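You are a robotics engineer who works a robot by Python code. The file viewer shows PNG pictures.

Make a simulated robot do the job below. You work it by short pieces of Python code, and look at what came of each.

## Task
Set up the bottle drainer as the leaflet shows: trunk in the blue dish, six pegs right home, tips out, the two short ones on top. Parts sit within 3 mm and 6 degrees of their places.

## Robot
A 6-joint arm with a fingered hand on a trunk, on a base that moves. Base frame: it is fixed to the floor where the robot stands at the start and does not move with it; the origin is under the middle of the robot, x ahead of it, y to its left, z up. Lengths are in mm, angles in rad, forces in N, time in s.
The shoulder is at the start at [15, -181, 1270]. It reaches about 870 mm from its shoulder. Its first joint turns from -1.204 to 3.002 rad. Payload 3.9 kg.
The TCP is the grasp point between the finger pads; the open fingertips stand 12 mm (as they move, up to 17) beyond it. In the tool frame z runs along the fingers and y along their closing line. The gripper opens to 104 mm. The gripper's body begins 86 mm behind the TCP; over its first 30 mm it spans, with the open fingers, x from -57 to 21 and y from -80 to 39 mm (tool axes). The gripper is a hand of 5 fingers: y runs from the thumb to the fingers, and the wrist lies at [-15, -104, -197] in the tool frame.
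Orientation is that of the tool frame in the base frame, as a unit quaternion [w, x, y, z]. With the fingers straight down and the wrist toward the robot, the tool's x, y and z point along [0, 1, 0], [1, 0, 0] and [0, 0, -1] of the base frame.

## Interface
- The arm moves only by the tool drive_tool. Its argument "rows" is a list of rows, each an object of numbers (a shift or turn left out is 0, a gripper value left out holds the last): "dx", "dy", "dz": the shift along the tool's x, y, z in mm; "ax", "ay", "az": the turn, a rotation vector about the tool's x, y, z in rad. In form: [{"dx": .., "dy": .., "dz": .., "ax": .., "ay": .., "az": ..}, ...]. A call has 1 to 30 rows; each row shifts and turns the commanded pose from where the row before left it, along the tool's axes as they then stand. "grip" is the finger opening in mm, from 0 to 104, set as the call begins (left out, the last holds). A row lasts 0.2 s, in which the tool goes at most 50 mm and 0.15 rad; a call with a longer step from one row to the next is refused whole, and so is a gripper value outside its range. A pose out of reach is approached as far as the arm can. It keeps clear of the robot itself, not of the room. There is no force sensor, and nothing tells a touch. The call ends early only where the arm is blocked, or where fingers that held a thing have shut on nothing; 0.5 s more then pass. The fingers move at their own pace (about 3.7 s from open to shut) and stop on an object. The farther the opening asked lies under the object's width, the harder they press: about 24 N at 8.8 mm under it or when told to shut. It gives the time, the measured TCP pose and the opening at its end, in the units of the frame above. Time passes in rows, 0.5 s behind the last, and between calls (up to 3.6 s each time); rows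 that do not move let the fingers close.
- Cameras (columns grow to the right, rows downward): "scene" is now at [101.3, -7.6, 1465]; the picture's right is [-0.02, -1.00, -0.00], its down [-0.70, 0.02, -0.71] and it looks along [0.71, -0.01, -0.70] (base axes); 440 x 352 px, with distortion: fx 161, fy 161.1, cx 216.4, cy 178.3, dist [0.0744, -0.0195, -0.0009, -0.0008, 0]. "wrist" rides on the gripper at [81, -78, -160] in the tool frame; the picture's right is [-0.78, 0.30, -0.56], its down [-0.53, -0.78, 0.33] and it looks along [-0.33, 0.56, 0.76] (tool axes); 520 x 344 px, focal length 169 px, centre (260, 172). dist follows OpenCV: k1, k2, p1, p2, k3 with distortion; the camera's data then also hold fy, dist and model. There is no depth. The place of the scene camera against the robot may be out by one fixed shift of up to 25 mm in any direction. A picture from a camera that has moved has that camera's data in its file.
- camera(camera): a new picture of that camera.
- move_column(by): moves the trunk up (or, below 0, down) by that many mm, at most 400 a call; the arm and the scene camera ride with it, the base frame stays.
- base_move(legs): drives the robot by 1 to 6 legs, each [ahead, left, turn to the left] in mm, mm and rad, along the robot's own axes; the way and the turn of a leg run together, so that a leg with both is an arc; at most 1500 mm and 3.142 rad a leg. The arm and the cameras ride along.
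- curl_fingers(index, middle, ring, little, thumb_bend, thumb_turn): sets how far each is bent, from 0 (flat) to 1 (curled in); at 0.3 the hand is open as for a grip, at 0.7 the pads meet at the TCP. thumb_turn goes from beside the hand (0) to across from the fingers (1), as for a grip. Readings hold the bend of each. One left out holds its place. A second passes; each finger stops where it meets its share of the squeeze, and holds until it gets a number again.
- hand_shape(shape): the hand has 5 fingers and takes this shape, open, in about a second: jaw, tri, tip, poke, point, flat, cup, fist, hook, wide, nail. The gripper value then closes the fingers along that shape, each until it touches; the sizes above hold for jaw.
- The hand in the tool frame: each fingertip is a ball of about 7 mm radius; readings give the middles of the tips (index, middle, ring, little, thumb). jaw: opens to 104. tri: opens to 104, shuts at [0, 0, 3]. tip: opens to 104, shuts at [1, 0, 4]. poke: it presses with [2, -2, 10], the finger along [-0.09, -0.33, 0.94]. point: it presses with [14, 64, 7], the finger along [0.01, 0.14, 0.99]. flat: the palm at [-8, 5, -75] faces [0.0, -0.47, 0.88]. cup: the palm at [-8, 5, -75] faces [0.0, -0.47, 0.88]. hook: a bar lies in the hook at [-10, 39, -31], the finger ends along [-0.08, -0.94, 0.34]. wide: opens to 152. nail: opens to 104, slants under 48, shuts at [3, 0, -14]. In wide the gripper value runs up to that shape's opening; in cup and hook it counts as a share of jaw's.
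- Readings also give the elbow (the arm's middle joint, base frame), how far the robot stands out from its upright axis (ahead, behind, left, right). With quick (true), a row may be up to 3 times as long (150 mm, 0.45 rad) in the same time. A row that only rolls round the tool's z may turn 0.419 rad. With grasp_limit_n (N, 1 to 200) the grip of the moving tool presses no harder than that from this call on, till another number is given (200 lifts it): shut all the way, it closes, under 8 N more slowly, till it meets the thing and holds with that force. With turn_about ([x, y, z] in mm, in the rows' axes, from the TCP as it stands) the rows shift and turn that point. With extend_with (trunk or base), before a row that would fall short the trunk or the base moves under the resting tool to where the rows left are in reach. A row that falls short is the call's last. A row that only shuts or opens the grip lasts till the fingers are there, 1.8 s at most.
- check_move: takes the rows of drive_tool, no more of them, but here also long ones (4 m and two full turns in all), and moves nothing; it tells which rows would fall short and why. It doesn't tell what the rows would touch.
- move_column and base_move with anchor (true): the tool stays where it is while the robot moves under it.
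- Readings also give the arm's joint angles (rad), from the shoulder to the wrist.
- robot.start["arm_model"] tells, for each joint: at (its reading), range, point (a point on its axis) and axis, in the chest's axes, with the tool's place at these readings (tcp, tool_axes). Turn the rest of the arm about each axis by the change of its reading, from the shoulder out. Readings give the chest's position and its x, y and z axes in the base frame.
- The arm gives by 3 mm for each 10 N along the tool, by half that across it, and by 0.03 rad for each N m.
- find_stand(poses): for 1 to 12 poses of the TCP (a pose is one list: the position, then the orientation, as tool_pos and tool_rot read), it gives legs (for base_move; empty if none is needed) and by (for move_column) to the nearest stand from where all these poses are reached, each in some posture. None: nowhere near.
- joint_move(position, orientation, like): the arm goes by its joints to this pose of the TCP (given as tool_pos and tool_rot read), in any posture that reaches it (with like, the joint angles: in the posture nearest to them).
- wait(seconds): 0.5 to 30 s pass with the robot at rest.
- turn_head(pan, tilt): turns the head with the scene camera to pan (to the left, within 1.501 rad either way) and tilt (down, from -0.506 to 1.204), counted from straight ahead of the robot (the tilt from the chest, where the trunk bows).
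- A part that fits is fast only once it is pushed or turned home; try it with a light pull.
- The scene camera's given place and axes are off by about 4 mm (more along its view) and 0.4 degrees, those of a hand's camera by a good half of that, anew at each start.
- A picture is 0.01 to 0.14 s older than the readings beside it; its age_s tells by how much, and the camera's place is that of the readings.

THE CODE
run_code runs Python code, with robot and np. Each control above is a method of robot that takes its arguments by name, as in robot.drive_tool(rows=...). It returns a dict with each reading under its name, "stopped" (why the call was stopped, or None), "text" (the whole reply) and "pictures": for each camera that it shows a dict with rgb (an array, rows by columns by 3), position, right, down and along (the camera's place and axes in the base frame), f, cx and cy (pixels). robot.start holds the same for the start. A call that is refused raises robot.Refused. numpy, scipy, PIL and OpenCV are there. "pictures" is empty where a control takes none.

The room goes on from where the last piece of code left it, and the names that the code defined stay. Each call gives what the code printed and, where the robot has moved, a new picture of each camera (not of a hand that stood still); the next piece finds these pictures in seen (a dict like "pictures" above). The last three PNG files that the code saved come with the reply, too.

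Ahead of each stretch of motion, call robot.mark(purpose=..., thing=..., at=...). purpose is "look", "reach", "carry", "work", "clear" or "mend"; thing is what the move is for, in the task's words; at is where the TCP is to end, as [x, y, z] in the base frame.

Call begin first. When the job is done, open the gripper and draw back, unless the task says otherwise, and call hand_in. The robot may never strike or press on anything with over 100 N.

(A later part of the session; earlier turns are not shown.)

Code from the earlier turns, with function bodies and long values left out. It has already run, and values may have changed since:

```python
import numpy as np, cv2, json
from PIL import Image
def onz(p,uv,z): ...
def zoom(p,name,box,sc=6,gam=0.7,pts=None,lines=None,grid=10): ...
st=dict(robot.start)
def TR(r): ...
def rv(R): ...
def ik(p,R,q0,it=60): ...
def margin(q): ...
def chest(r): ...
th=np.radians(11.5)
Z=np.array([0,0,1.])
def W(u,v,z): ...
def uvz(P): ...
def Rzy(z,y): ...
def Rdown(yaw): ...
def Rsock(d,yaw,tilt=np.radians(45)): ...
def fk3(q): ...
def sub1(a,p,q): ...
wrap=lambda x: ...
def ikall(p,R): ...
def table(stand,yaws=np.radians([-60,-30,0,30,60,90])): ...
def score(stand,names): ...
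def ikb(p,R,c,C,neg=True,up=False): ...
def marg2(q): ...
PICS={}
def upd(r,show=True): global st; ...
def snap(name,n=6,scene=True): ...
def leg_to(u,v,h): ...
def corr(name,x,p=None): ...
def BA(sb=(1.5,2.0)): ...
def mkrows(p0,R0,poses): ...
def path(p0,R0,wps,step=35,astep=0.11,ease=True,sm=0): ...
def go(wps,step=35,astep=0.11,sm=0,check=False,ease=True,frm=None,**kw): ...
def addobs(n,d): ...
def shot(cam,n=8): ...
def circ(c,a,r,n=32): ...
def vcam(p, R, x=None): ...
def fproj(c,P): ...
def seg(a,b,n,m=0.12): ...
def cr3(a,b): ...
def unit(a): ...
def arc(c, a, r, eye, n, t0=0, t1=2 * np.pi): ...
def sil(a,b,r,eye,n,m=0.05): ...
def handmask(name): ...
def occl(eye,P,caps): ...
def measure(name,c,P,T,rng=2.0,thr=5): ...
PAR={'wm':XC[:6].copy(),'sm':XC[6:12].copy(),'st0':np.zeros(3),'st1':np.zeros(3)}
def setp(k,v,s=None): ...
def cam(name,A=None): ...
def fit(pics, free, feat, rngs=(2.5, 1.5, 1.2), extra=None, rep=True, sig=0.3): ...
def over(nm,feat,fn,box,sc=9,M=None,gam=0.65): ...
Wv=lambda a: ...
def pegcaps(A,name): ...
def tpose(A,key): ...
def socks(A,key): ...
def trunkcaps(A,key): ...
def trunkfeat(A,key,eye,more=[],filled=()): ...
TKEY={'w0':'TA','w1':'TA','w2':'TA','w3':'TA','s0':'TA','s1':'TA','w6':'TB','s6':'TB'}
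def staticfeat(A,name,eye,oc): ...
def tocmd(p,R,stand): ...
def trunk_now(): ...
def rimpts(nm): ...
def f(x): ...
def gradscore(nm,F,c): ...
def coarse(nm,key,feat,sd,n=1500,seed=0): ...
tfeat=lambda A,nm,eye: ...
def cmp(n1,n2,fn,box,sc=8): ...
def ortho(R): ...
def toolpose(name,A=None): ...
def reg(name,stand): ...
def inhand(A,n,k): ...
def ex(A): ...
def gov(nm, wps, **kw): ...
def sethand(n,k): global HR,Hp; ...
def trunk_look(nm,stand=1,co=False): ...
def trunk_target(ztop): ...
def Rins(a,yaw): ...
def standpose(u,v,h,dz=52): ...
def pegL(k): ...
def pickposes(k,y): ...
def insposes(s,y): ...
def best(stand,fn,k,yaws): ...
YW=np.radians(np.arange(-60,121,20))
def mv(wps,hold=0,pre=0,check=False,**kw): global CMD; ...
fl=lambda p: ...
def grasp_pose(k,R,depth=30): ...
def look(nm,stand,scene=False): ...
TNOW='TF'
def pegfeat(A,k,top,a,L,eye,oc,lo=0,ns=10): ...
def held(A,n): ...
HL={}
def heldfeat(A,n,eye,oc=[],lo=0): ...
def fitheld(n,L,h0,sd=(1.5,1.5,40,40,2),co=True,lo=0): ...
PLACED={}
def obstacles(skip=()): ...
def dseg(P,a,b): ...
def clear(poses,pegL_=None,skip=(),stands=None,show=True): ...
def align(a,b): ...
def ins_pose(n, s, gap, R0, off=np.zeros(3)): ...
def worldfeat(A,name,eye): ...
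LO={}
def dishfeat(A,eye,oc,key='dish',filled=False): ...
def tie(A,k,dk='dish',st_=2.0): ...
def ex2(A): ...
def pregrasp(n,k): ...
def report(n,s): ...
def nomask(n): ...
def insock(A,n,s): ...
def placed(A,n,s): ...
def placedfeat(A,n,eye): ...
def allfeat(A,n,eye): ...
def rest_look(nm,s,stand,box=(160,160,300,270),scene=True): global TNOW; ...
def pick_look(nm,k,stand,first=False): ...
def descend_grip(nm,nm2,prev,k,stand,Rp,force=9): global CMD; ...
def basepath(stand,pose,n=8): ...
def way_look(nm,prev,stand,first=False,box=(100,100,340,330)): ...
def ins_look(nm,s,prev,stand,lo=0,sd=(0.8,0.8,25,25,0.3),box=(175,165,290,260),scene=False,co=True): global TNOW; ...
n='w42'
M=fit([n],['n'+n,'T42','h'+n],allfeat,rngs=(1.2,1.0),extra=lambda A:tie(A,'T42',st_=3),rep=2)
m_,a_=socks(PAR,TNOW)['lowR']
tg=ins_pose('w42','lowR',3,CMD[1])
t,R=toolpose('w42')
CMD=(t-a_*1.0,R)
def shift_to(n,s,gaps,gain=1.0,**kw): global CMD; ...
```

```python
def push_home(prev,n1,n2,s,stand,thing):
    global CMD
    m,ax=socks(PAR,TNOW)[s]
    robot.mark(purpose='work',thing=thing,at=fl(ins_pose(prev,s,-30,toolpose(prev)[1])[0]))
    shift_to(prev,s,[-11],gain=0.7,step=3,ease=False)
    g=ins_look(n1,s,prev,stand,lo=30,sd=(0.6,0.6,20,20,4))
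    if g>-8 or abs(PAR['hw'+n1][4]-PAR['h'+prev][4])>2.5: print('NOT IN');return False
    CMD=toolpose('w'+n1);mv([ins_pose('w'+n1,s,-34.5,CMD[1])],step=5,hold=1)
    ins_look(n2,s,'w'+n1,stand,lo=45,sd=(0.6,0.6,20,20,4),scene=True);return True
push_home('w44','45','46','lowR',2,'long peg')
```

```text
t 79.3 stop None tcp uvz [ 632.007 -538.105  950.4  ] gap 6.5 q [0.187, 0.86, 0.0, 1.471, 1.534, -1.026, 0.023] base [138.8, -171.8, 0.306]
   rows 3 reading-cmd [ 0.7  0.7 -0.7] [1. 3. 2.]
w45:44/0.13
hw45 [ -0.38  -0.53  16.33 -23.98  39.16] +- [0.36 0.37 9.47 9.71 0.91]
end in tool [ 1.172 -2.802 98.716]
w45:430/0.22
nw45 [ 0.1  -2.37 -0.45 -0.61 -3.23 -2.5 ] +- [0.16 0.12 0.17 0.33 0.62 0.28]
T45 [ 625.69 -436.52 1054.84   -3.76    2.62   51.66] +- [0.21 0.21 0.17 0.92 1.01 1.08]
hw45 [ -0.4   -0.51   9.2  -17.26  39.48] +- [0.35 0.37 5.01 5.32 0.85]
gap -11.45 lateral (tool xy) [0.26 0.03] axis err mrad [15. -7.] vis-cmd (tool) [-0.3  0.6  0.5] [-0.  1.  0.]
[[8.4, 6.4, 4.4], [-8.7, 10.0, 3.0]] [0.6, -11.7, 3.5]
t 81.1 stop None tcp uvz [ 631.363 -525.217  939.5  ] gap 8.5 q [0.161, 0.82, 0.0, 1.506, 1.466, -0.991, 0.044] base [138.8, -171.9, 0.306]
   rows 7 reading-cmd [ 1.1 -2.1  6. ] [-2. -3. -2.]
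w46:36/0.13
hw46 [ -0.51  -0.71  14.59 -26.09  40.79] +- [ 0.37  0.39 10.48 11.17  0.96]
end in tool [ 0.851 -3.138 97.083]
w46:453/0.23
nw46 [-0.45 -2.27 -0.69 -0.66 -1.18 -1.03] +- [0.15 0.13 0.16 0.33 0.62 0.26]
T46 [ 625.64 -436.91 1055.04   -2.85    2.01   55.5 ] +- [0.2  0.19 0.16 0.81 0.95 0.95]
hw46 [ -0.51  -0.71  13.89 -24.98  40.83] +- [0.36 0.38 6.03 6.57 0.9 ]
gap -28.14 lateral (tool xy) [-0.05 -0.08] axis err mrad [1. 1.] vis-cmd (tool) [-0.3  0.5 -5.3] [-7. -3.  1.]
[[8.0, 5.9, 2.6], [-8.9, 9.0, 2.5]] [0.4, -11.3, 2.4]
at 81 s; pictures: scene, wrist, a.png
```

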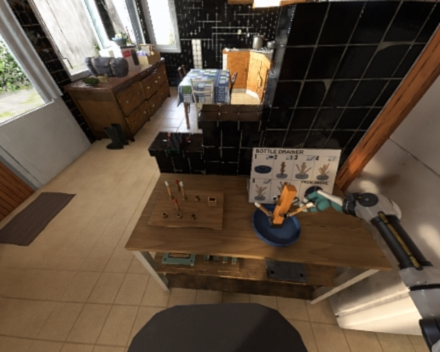

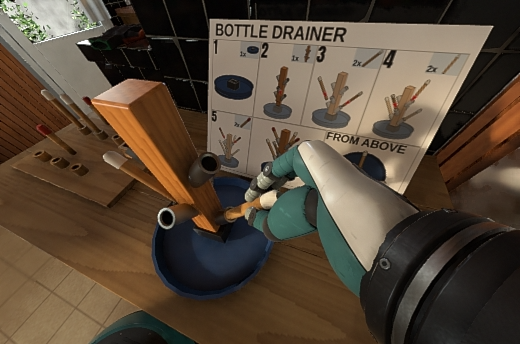

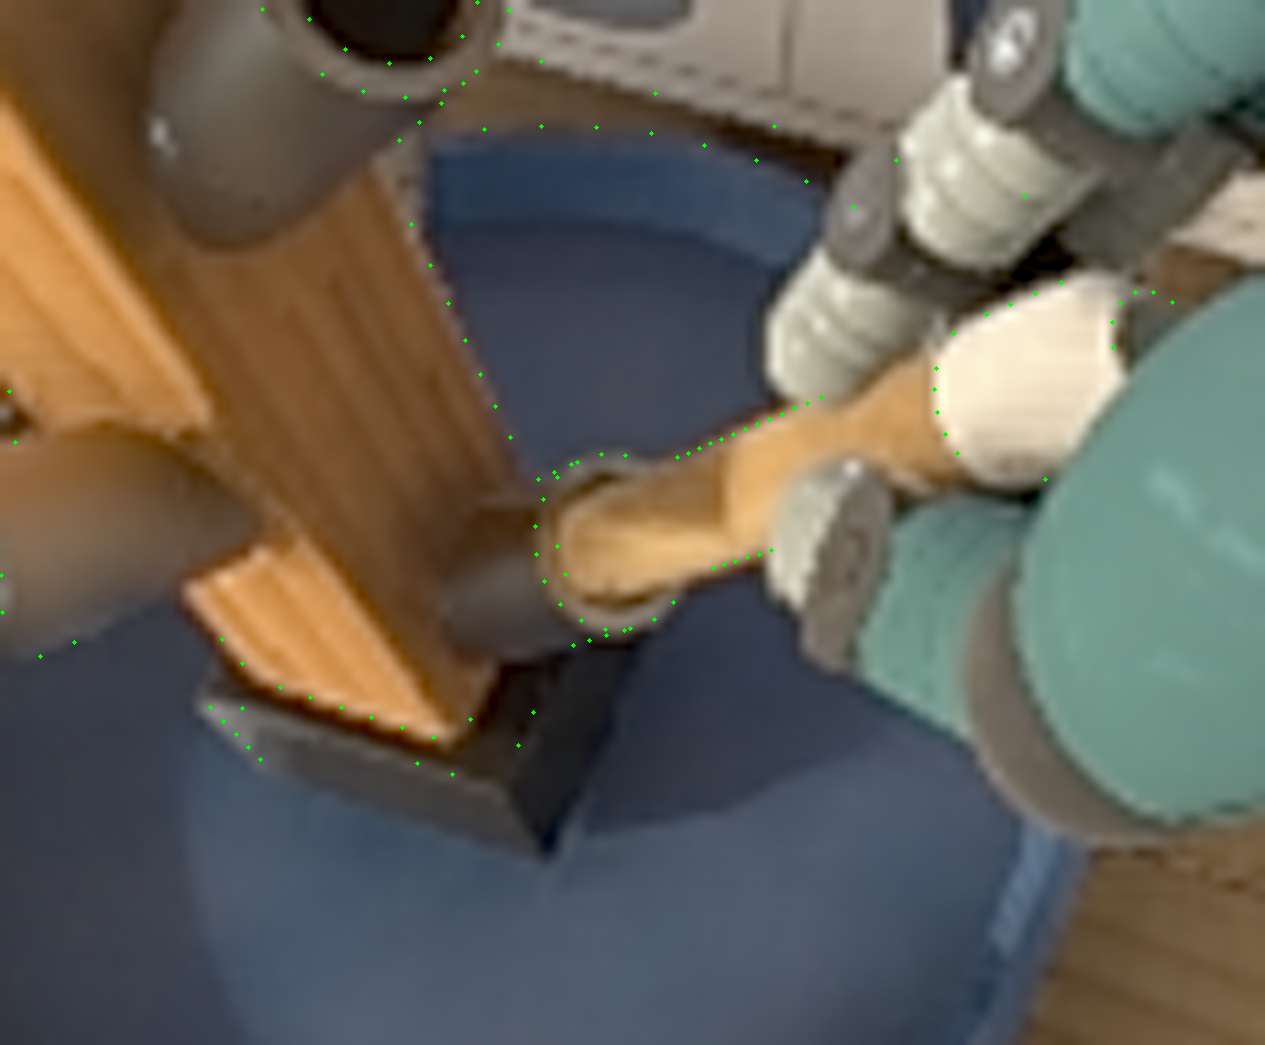

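```python
ax=socks(PAR,TNOW)['lowR'][1]
mv([(CMD[0]+ax*10,CMD[1])],step=3,ease=False,hold=1)
ins_look('47','lowR','w46',2,lo=45,sd=(0.6,0.6,20,20,3))
```

```text
t 82.1 stop None tcp uvz [ 631.426 -529.925  941.6  ] gap 8.4 q [0.162, 0.836, 0.0, 1.501, 1.487, -0.997, 0.04] base [138.8, -171.7, 0.306]
   rows 5 reading-cmd [ 0.8 -0.5  0.4] [ 4.  0. -1.]
w47:35/0.17
hw47 [ -0.6   -0.84  18.53 -28.23  40.14] +- [ 0.37  0.38 10.37 10.79  0.92]
end in tool [ 1.14  -3.485 97.718]
w47:435/0.24
nw47 [-0.45 -1.21 -1.09  0.25 -1.4  -0.82] +- [0.15 0.13 0.17 0.33 0.62 0.27]
T47 [ 625.82 -437.18 1055.08   -1.91    2.48   56.31] +- [0.2  0.2  0.16 0.85 0.97 1.01]
hw47 [ -0.64  -0.8   13.6  -22.54  40.34] +- [0.36 0.38 5.78 6.22 0.88]
gap -24.80 lateral (tool xy) [ 0.01 -0.18] axis err mrad [ 3. -1.] vis-cmd (tool) [-0.3  0.7  0.8] [-2.  1.  2.]
[[8.1, 6.0, 4.8], [-7.5, 9.5, 2.6]] [0.4, -11.3, 2.4]
at 82 s; pictures: scene, wrist, a.png
```

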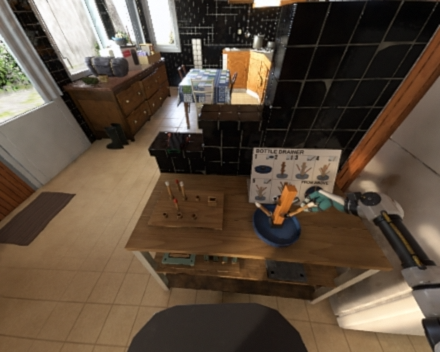

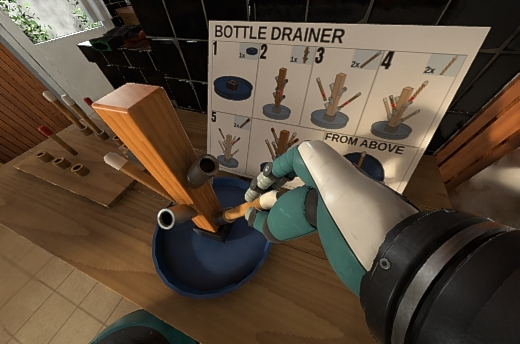

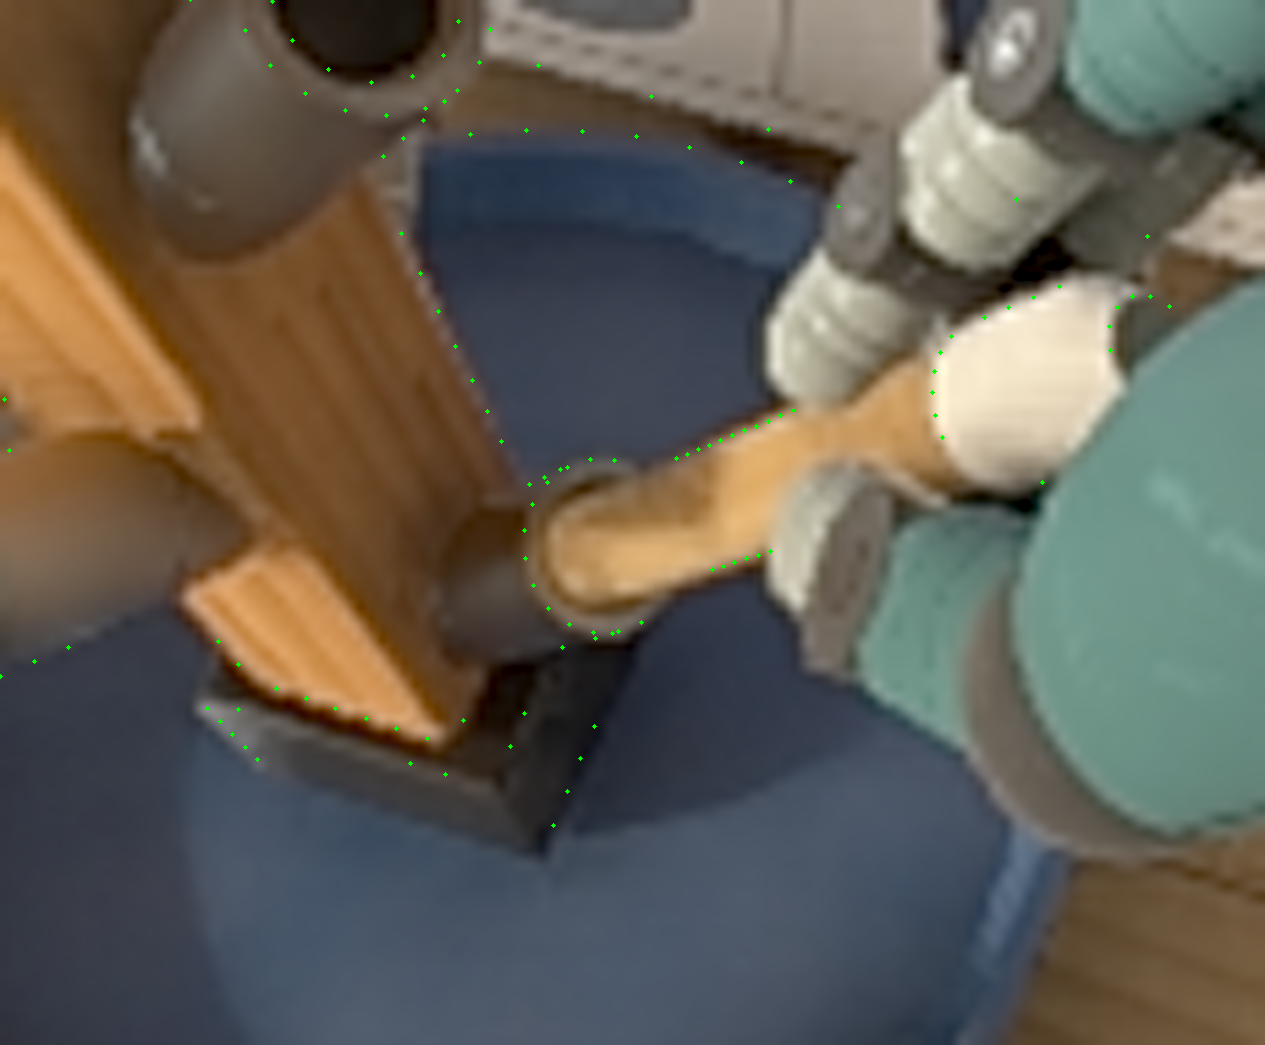

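```python
mv([(CMD[0]-ax*9,CMD[1])],step=3,ease=False,hold=1)
ins_look('48','lowR','w47',2,lo=45,sd=(0.6,0.6,20,20,3))
ims=[]
for n in ('w41','w42','w44'):
    m,a=socks(PAR,TKEY[n])['topR'];c=cam(n);x=fproj(c,m[None])[0].round().astype(int);b=(x[0]-14,x[1]-12,x[0]+12,x[1]+14)
    zoom(c,'b.png',b,18,gam=0.4,grid=0);i1=np.array(Image.open('b.png'))
    zoom(c,'b.png',b,18,gam=0.4,grid=0,lines=[circ(m-a*29,a,7.4),circ(m-a*35,a,7.4)]);ims.append(np.vstack([i1,np.array(Image.open('b.png'))]))
Image.fromarray(np.hstack(ims)).save('b.png')
m,a=socks(PAR,'TF')['midN'];zoom(cam('w26'),'c.png',(222,218,262,250),28,gam=0.7,grid=0,lines=[circ(m-a*29,a,11.2),circ(m,a,11.2)])
```

```text
t 83.0 stop None tcp uvz [ 630.476 -526.568  936.9  ] gap 8.5 q [0.161, 0.822, 0.0, 1.503, 1.471, -0.991, 0.038] base [138.8, -171.9, 0.306]
   rows 4 reading-cmd [ 0.2 -2.8  2.6] [ 3. -4. -4.]
w48:34/0.19
hw48 [ -0.66  -0.84  23.51 -25.82  40.5 ] +- [ 0.37  0.38 10.55 10.81  0.93]
end in tool [ 1.532 -3.253 97.361]
w48:457/0.22
nw48 [-0.1  -2.36 -0.33 -0.96  0.15 -1.65] +- [0.15 0.13 0.16 0.32 0.61 0.27]
T48 [ 625.79 -436.93 1055.01   -3.28    2.86   56.52] +- [0.2  0.19 0.16 0.81 0.96 0.91]
hw48 [ -0.7   -0.81  18.82 -19.51  40.67] +- [0.36 0.37 6.06 6.42 0.89]
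gap -28.50 lateral (tool xy) [-0.05 -0.23] axis err mrad [7. 6.] vis-cmd (tool) [-0.7  0.  -4.1] [-5. -2.  1.]
[[7.7, 5.6, 3.5], [-8.7, 9.6, 3.3]] [0.4, -11.3, 2.4]
at 83 s; pictures: scene, wrist, a.png, b.png, c.png
```

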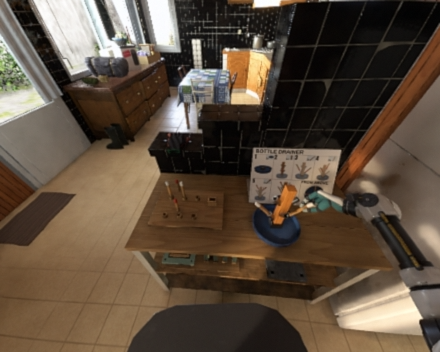

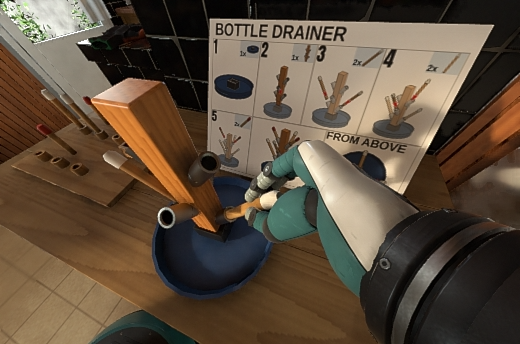

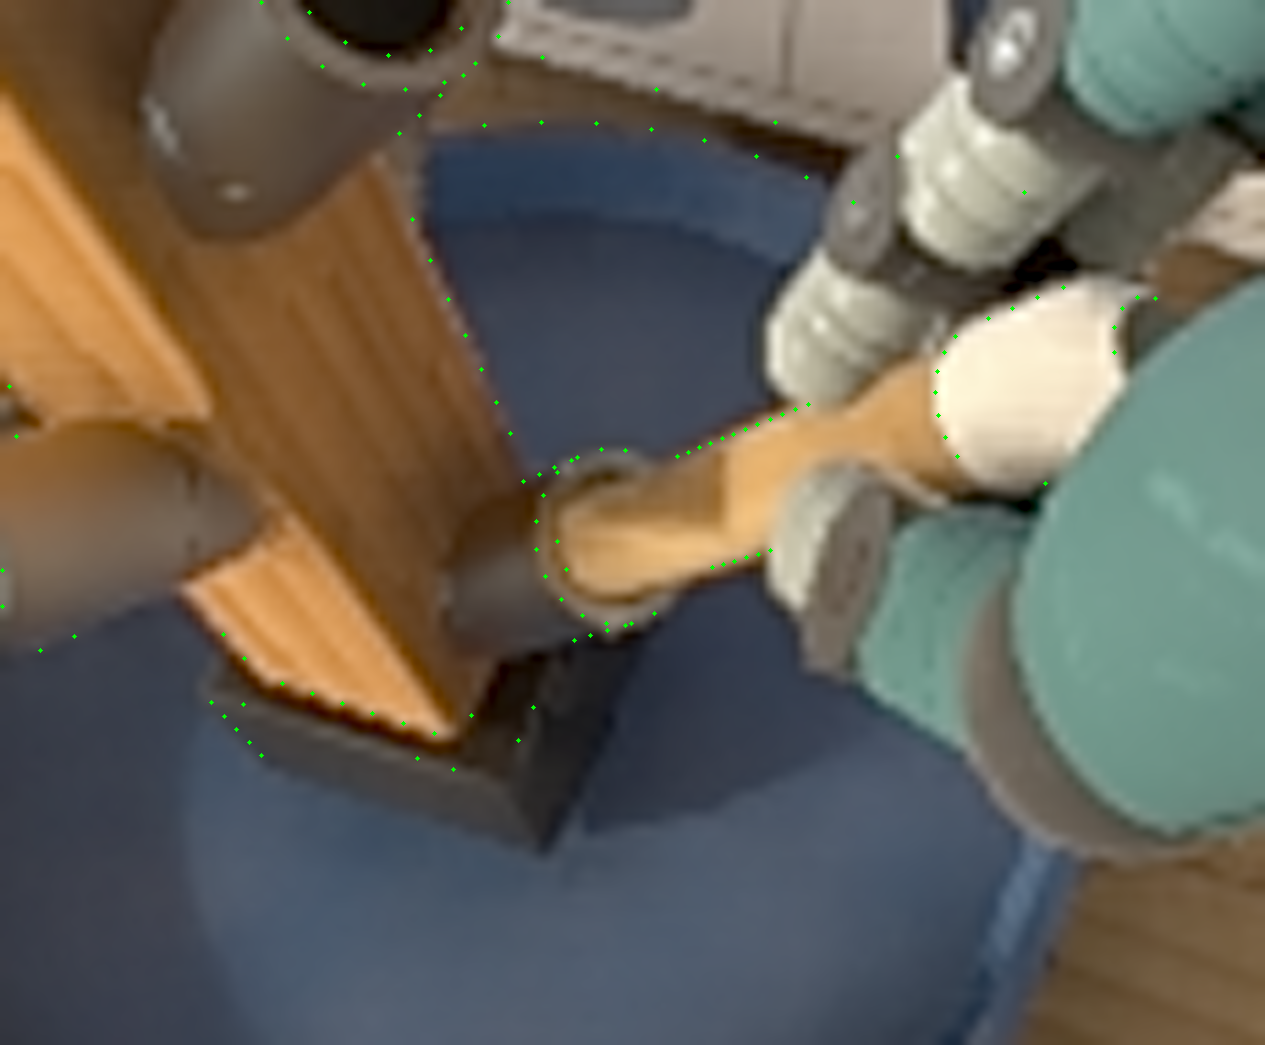

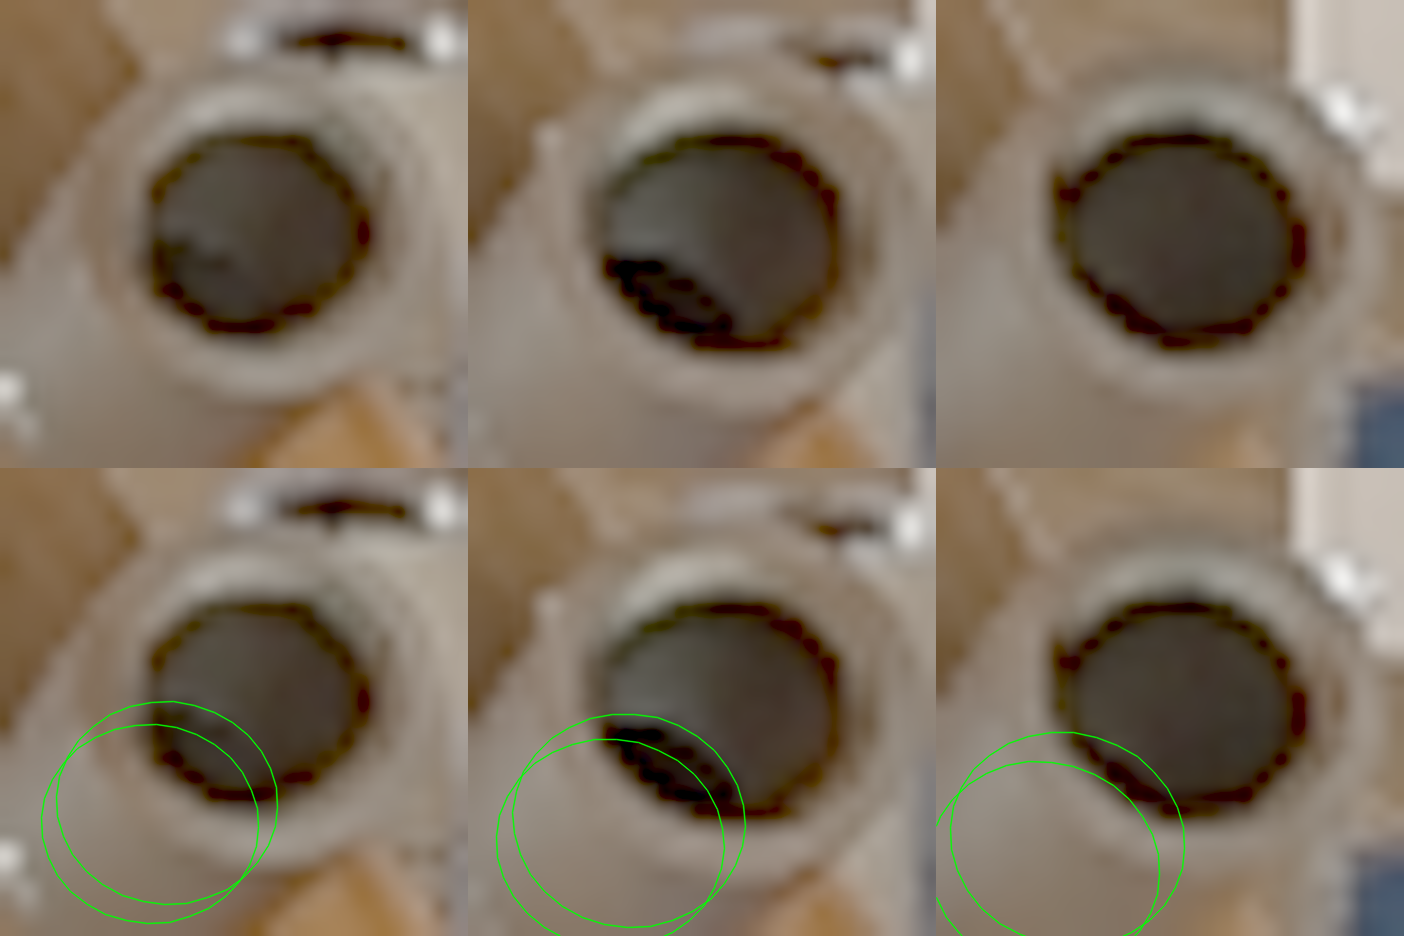

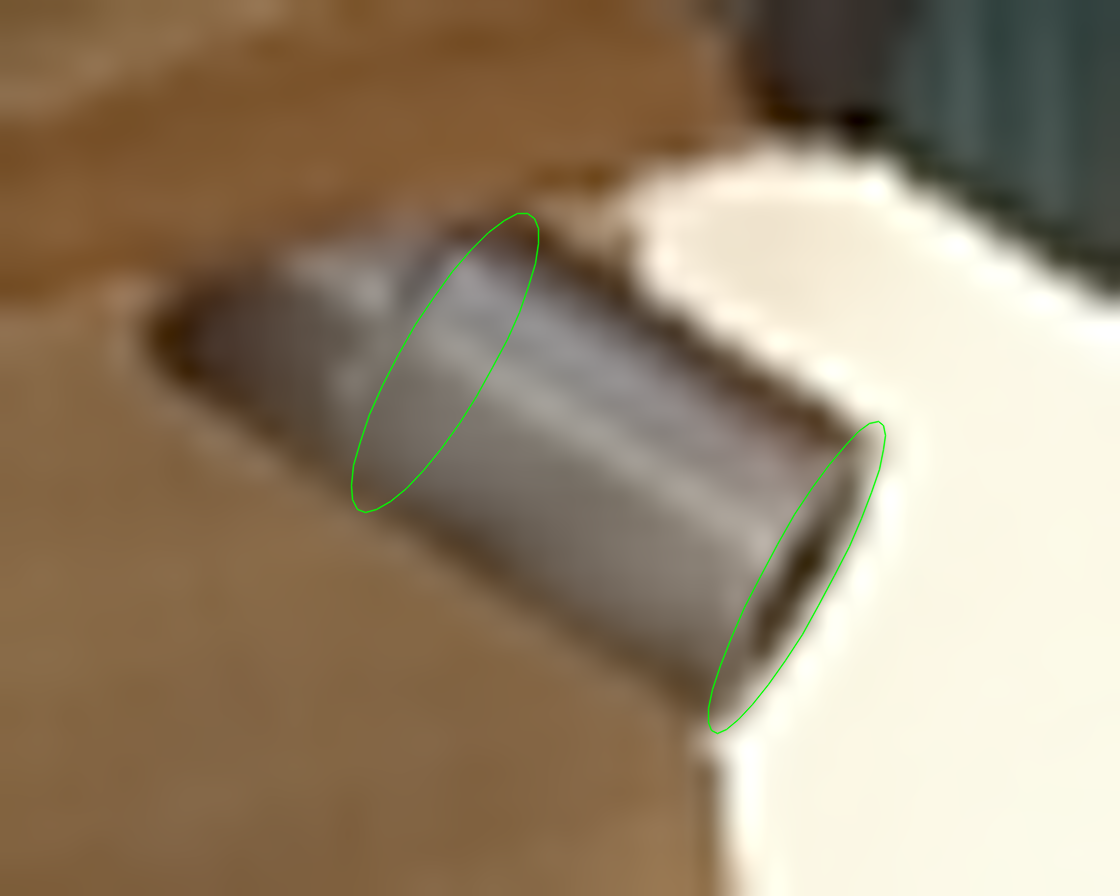

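```python
def release(s,thing,back=58):
    ax=socks(PAR,TNOW)[s][1];robot.mark(purpose='clear',thing=thing,at=fl(CMD[0]+ax*back))
    mv([(CMD[0]+ax*2.5,CMD[1])],step=0.9,ease=False,hold=1,grip=34)
    mv([(CMD[0]+ax*back,CMD[1])],step=22)
    PLACED[s]=64 if s[:3]=='top' else 104
release('lowR','long peg',66)
rest_look('49','lowR',2,box=(100,120,290,270))
SK=socks(PAR,TNOW)
def insposes(s,y):
    m,a=SK[s];L=94 if s[:3]=='top' else 134;R=Rins(a,y);return [(m+a*(L-26-36),R),(m+a*(L-26+22),R)]
def marg2(q): return -1 if q is None else min(margin(q),abs(q[1]-1.5),q[3]-0.5)
out=[]
for u in (110,140):
  for v in range(-300,-49,50):
    for h in np.arange(0.55,0.96,0.05):
      for dz in (52,78):
        b=best((u,v,h,dz),insposes,'midF',np.radians(np.arange(0,81,10)))
        if b[0]>0.15: out.append((b,(u,v,round(float(h),2),dz),best((u,v,h,dz),pickposes,'L2',YW[3:]),best((u,v,h,dz),pickposes,'L3',YW[3:])))
out.sort(key=lambda x:-min(x[0][0],x[2][0]))
for x in out[:8]+[o for o in out if o[1][3]==52][:6]:
    c,C=standpose(*x[1]);print(x,[ikb(p,R,c,C).round(2).tolist() for p,R in insposes('midF',np.radians(x[0][1]))])
```

```text
t 85.1 stop None tcp uvz [ 630.385 -524.508  936.7  ] gap 35.3 q [0.159, 0.82, 0.0, 1.503, 1.471, -0.993, 0.04] base [138.8, -171.8, 0.306]
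   rows 4 reading-cmd [-0.   0.8  0.5] [1. 2. 1.]
t 86.4 stop None tcp uvz [ 634.051 -566.176  988.6  ] gap 35.3 q [0.199, 0.965, 0.0, 1.475, 1.616, -1.037, 0.037] base [138.8, -171.8, 0.306]
   rows 4 reading-cmd [1.1 1.1 1.5] [4. 3. 0.]
w49:481/0.21
nw49 [ 0.33 -1.71  0.28 -0.11 -2.29 -1.73] +- [0.19 0.14 0.16 0.3  0.6  0.28]
T49 [ 625.88 -436.52 1054.88   -2.74    2.61   58.15] +- [0.21 0.24 0.18 1.   0.95 1.15]
plowR [ 25.81 -18.54  28.66] +- [2.31 8.51 8.97]
((0.29, 50), (140, -250, 0.75, 78), (0.31, 40), (0.48, 60)) [[-0.07, 1.21, 0.0, 1.33, 1.74, -1.41, -0.27], [0.28, 1.11, 0.0, 1.16, 1.55, -1.69, -0.27]]
((0.27, 40), (140, -200, 0.7, 78), (0.39, 60), (0.52, 80)) [[-0.08, 1.23, 0.0, 1.32, 1.67, -1.41, -0.17], [0.3, 1.12, 0.0, 1.15, 1.44, -1.71, -0.2]]
((0.25, 60), (140, -250, 0.8, 78), (0.36, 40), (0.53, 60)) [[-0.17, 1.25, 0.0, 1.24, 1.94, -1.39, -0.52], [0.23, 1.16, 0.0, 1.06, 1.7, -1.69, -0.48]]
((0.25, 30), (140, -150, 0.65, 78), (0.41, 60), (0.52, 60)) [[-0.03, 1.22, 0.0, 1.29, 1.54, -1.46, -0.08], [0.37, 1.11, 0.0, 1.11, 1.3, -1.76, -0.14]]
((0.24, 30), (110, -200, 0.75, 78), (0.41, 40), (0.59, 60)) [[-0.08, 1.26, 0.0, 1.26, 1.59, -1.4, -0.02], [0.35, 1.13, 0.0, 1.07, 1.32, -1.71, -0.09]]
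((0.24, 20), (110, -150, 0.7, 78), (0.49, 60), (0.58, 60)) [[0.01, 1.22, 0.0, 1.22, 1.43, -1.48, 0.06], [0.44, 1.11, 0.0, 1.01, 1.14, -1.77, -0.05]]
((0.24, 20), (110, -100, 0.7, 78), (0.57, 60), (0.58, 60)) [[-0.01, 1.26, 0.0, 1.07, 1.48, -1.46, -0.09], [0.53, 1.13, 0.0, 0.82, 1.07, -1.77, -0.23]]
((0.24, 30), (140, -250, 0.7, 52), (0.26, 40), (0.46, 80)) [[-0.04, 1.24, 0.0, 1.53, 1.53, -1.45, 0.21], [0.33, 1.1, 0.0, 1.36, 1.35, -1.76, 0.15]]
((0.24, 30), (140, -250, 0.7, 52), (0.26, 40), (0.46, 80)) [[-0.04, 1.24, 0.0, 1.53, 1.53, -1.45, 0.21], [0.33, 1.1, 0.0, 1.36, 1.35, -1.76, 0.15]]
((0.21, 50), (110, -250, 0.8, 52), (0.29, 40), (0.57, 60)) [[-0.02, 1.25, 0.0, 1.21, 1.78, -1.47, -0.31], [0.45, 1.12, 0.0, 0.99, 1.47, -1.8, -0.34]]
((0.21, 70), (140, -300, 0.85, 52), (0.2, 40), (0.52, 60)) [[-0.18, 1.29, 0.0, 1.28, 2.06, -1.4, -0.6], [0.24, 1.17, 0.0, 1.09, 1.8, -1.72, -0.53]]
((0.2, 80), (140, -300, 0.9, 52), (0.33, 40), (0.58, 60)) [[-0.23, 1.3, 0.0, 1.18, 2.19, -1.46, -0.84], [0.23, 1.19, 0.0, 0.97, 1.89, -1.78, -0.74]]
((0.19, 40), (110, -200, 0.75, 52), (0.42, 60), (0.55, 60)) [[-0.01, 1.26, 0.0, 1.2, 1.69, -1.48, -0.22], [0.49, 1.12, 0.0, 0.97, 1.34, -1.82, -0.28]]
((0.19, 20), (110, -150, 0.7, 52), (0.5, 60), (0.52, 60)) [[-0.06, 1.31, 0.0, 1.26, 1.53, -1.45, 0.09], [0.46, 1.14, 0.0, 1.05, 1.17, -1.81, -0.03]]
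at 86 s; pictures: scene, wrist, a.png
```

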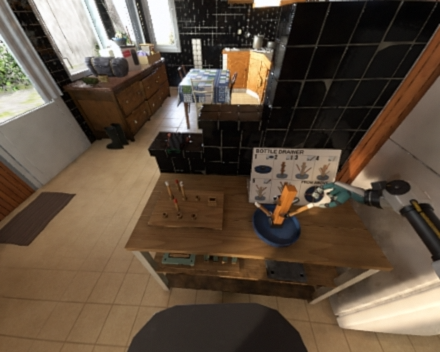

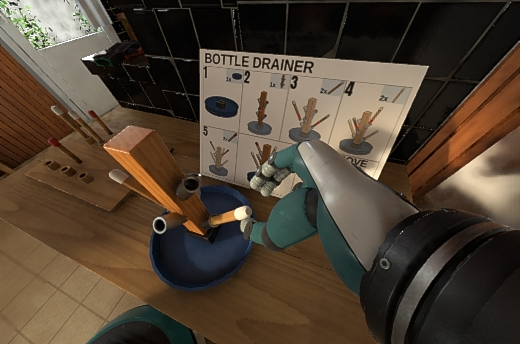

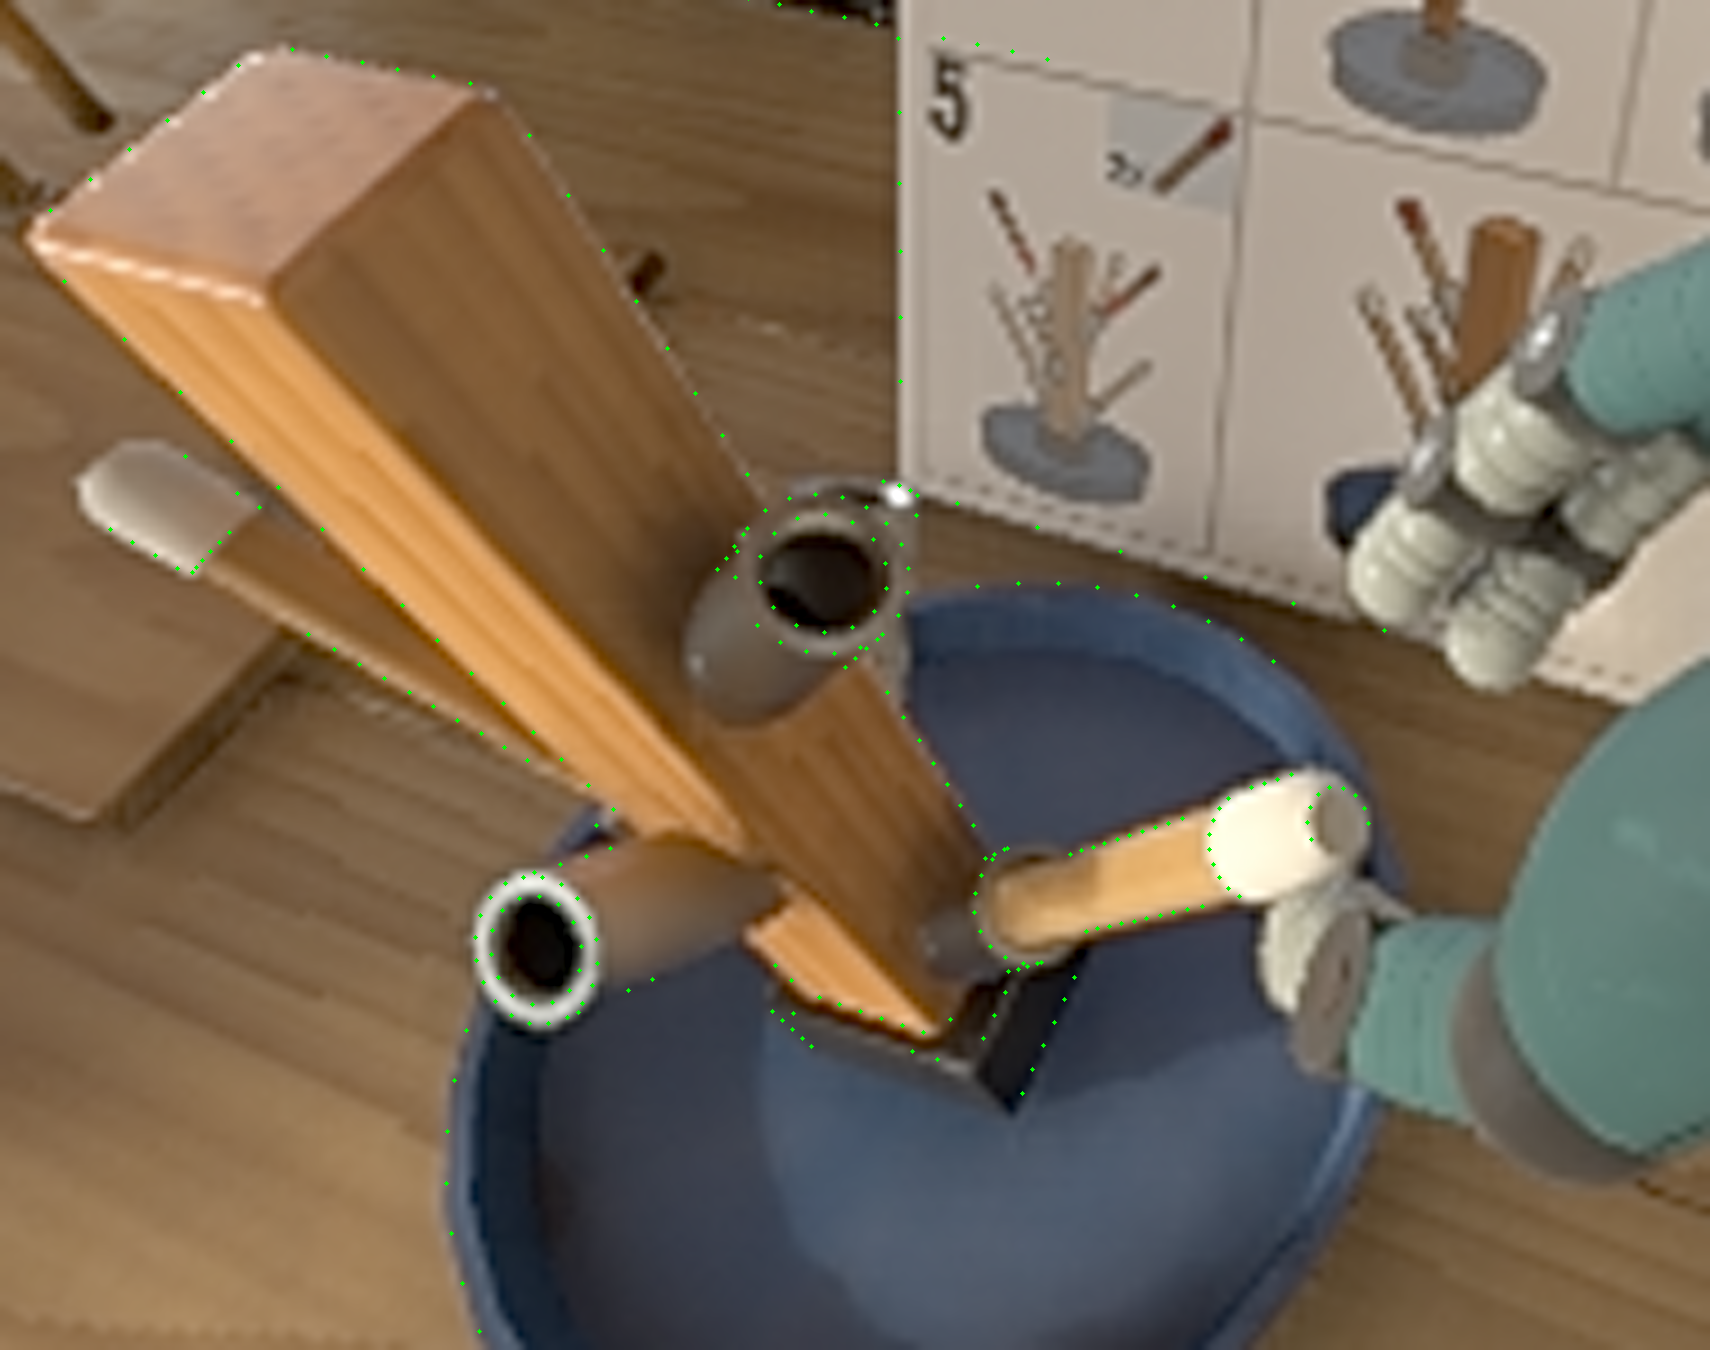

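```python
c=cam('w1');b=np.r_[PICS['w1']['rd']['robot x, y, heading'][:2],0]
L=[]
for z in (100,250):
    P=circ(b+Z*z,Z,284,64);L.append(P[(P-c['position'])@c['along']>150])
zoom(c,'a.png',(0,150,260,344),5,pts=np.vstack(L),grid=0)
for uv in [(0,161),(100,215),(236,287),(330,335)]: print(uvz(onz(c,uv,779)))
SC=(135,-210,0.7);CMD=toolpose('w49');Rp=Rdown(np.radians(60));g=grasp_pose('L3',Rp)
wp1=[(W(690,-565,1060),Rins(unit(ax+Z),np.radians(15))),(W(720,-470,1085),Rdown(np.radians(25)))]
clear(path(*CMD,wp1,sm=0.5))
ps,ss=basepath(SC,wp1[-1]);ps=[(p+Z*26,R) for p,R in ps];ss=[(p+Z*26,R) for p,R in ss];clear(ps,stands=ss);print([uvz(p).round().tolist() for p,R in ps])
wp2=[(g[0]+Z*85,Rp),(g[0]+Z*55,Rp),g];pp=path(*ps[-1],wp2,sm=0.5);clear(pp,stands=[ss[-1]]*len(pp),skip=('L3',))
```

```text
[468.175 100.963 779.   ]
[469.705 -84.255 779.   ]
[ 475.695 -457.377  779.   ]
[ 486.79  -868.913  779.   ]
clear [((27, 0, 17), 'plowR'), ((64, 7, 17), 'trunk'), ((66, 0, 15), 'topR'), ((119, 0, 15), 'midF'), ((127, 0, 17), 'midN')] margins [0.62 0.65 0.68 0.62 0.53 0.44 0.34 0.3 ]
clear [((87, 0, 17), 'trunk'), ((111, 6, 5), 'wall'), ((120, 3, 16), 'leaf'), ((131, 6, 24), 'topL'), ((140, 0, 17), 'topR')] margins [0.3 0.3 0.3 0.3 0.3 0.3 0.3 0.3]
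[[742.0, -426.0, 1111.0], [761.0, -381.0, 1111.0], [777.0, -334.0, 1111.0], [789.0, -286.0, 1111.0], [797.0, -238.0, 1111.0], [802.0, -189.0, 1111.0], [803.0, -140.0, 1111.0], [801.0, -91.0, 1111.0]]
clear [((26, 8, 0), 'L2'), ((37, 8, 16), 'S1'), ((63, 8, 17), 'S2'), ((92, 8, 15), 'table'), ((114, 0, 24), 'trunk')] margins [0.31 0.34 0.38 0.42 0.48 0.51 0.49 0.49 0.49]
at 86 s; pictures: a.png
```

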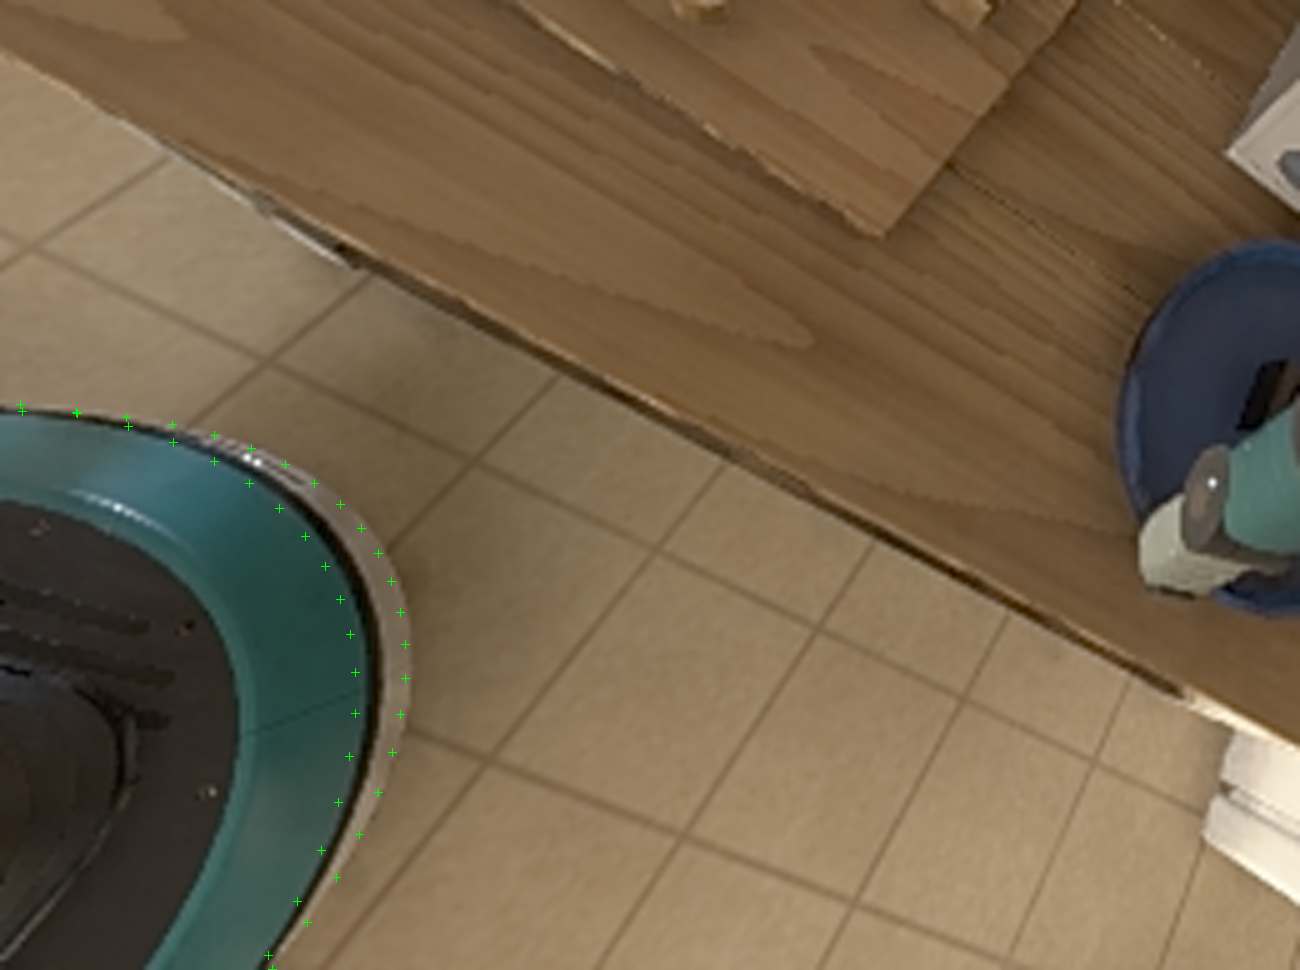

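```python
SC=(148,-220,0.7)
print(best(SC+(78,),insposes,'midF',np.radians(np.arange(0,81,10))),best(SC+(78,),pickposes,'L2',YW[3:]),best(SC+(78,),pickposes,'L3',YW[3:]))
robot.mark(purpose='reach',thing='long peg',at=fl(g[0]))
wp1=[(W(675,-572,1045),Rins(unit(ax+0.7*Z),np.radians(12))),(W(705,-500,1075),Rdown(np.radians(25)))]
cl=clear(path(*CMD,wp1,sm=0.5));assert cl[0]>20
mv(wp1,sm=0.5,astep=0.13)
upd(robot.move_column(by=25));print(st['chest position'],st['trunk travel left (down, up)'])
ps,ss=basepath(SC,TR(st));cl=clear(ps,stands=ss);assert cl[0]>40
upd(robot.base_move(legs=[leg_to(*SC)]));print(uvz(np.r_[st['robot x, y, heading'][:2],0]),st['robot x, y, heading'][2]-th)
CMD=TR(st);n=way_look('50',None,3,True,box=(0,60,340,344))
CMD=toolpose(n);wp2=[(g[0]+Z*85,Rp),(g[0]+Z*55,Rp)];cl=clear(path(*CMD,wp2,sm=0.5));mv(wp2,sm=0.5,check=True)
mv(wp2,sm=0.5,hold=1)
n=pick_look('51','L3',3)
over('w50',allfeat,'b.png',(0,60,340,344),4)
```

```text
(0.25, 50) (0.35, 60) (0.51, 80)
clear [((27, 0, 17), 'plowR'), ((67, 0, 15), 'topR'), ((67, 7, 17), 'trunk'), ((120, 0, 15), 'midF'), ((128, 0, 17), 'midN')] margins [0.62 0.64 0.67 0.65 0.56 0.48 0.39 0.35]
t 88.3 stop None tcp uvz [ 706.388 -498.539 1074.4  ] gap 35.3 q [0.675, 0.483, 0.0, 1.585, 0.682, -1.635, -0.255] base [138.8, -171.8, 0.306]
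   rows 7 reading-cmd [ 1.4  1.5 -0.6] [1. 2. 0.]
t 89.4 stop None tcp uvz [ 704.643 -498.593 1099.3  ] gap 35.3 q [0.672, 0.485, 0.0, 1.588, 0.684, -1.637, -0.251] base [138.8, -171.8, 0.306]
[111.4, -184.8, 1346.9] [-450.0, 8.0]
clear [((75, 7, 24), 'trunk'), ((97, 7, 5), 'wall'), ((108, 3, 16), 'leaf'), ((112, 7, 24), 'topL'), ((119, 0, 17), 'topR')] margins [0.35 0.35 0.35 0.35 0.35 0.35 0.35 0.35]
t 91.9 stop None tcp uvz [ 814.037 -125.921 1099.8  ] gap 35.3 q [0.674, 0.485, 0.0, 1.587, 0.684, -1.637, -0.251] base [190.0, -188.1, 0.909]
[ 148.685 -222.204    0.   ] 0.7082871360206522
w50:334/0.21
nw50 [-0.   -0.   -0.01  0.65 -0.34  0.15] +- [0.59 0.59 0.21 0.76 0.76 1.55]
st3 [-0.09 -0.05  0.72] +- [0.76 1.15 1.61]
tcp [ 816.135 -126.355 1100.056] [[7.7, 24.4, 3.8], [-9.6, 24.0, 3.9], [-24.9, -6.7, -54.9], [-37.3, -8.1, -61.3], [-0.1, -25.4, 2.6]]
clear [((20, 7, 16), 'L3'), ((45, 7, 15), 'L2'), ((71, 7, 16), 'S1'), ((80, 0, 24), 'trunk'), ((90, 7, 17), 'S2')] margins [0.35 0.36 0.38 0.41 0.44 0.49 0.48 0.47]
8 every row is in reach

t 93.9 stop None tcp uvz [751.567  37.515 955.9  ] gap 35.3 q [0.642, 0.002, 0.0, 1.25, 0.209, -1.279, -0.333] base [190.0, -188.1, 0.909]
   rows 9 reading-cmd [ 0.2 -2.6  1.1] [-2.  2. -6.]
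w51:295/0.16
nw51 [ 1.19  0.92  0.56 -2.88 -0.88  0.  ] +- [0.09 0.09 0.13 0.62 0.67 0.57]
peg in tool [ 0.695  0.499 59.831] [-0.002 -0.002 -1.   ] vis-cmd [ 1.1 -0.7  0.8] [[7.7, 24.4, 3.8], [-9.6, 24.0, 3.9], [-24.9, -6.7, -54.9], [-37.3, -8.1, -61.3], [-0.1, -25.4, 2.6]]
at 94 s; pictures: scene, wrist, a.png, b.png
```

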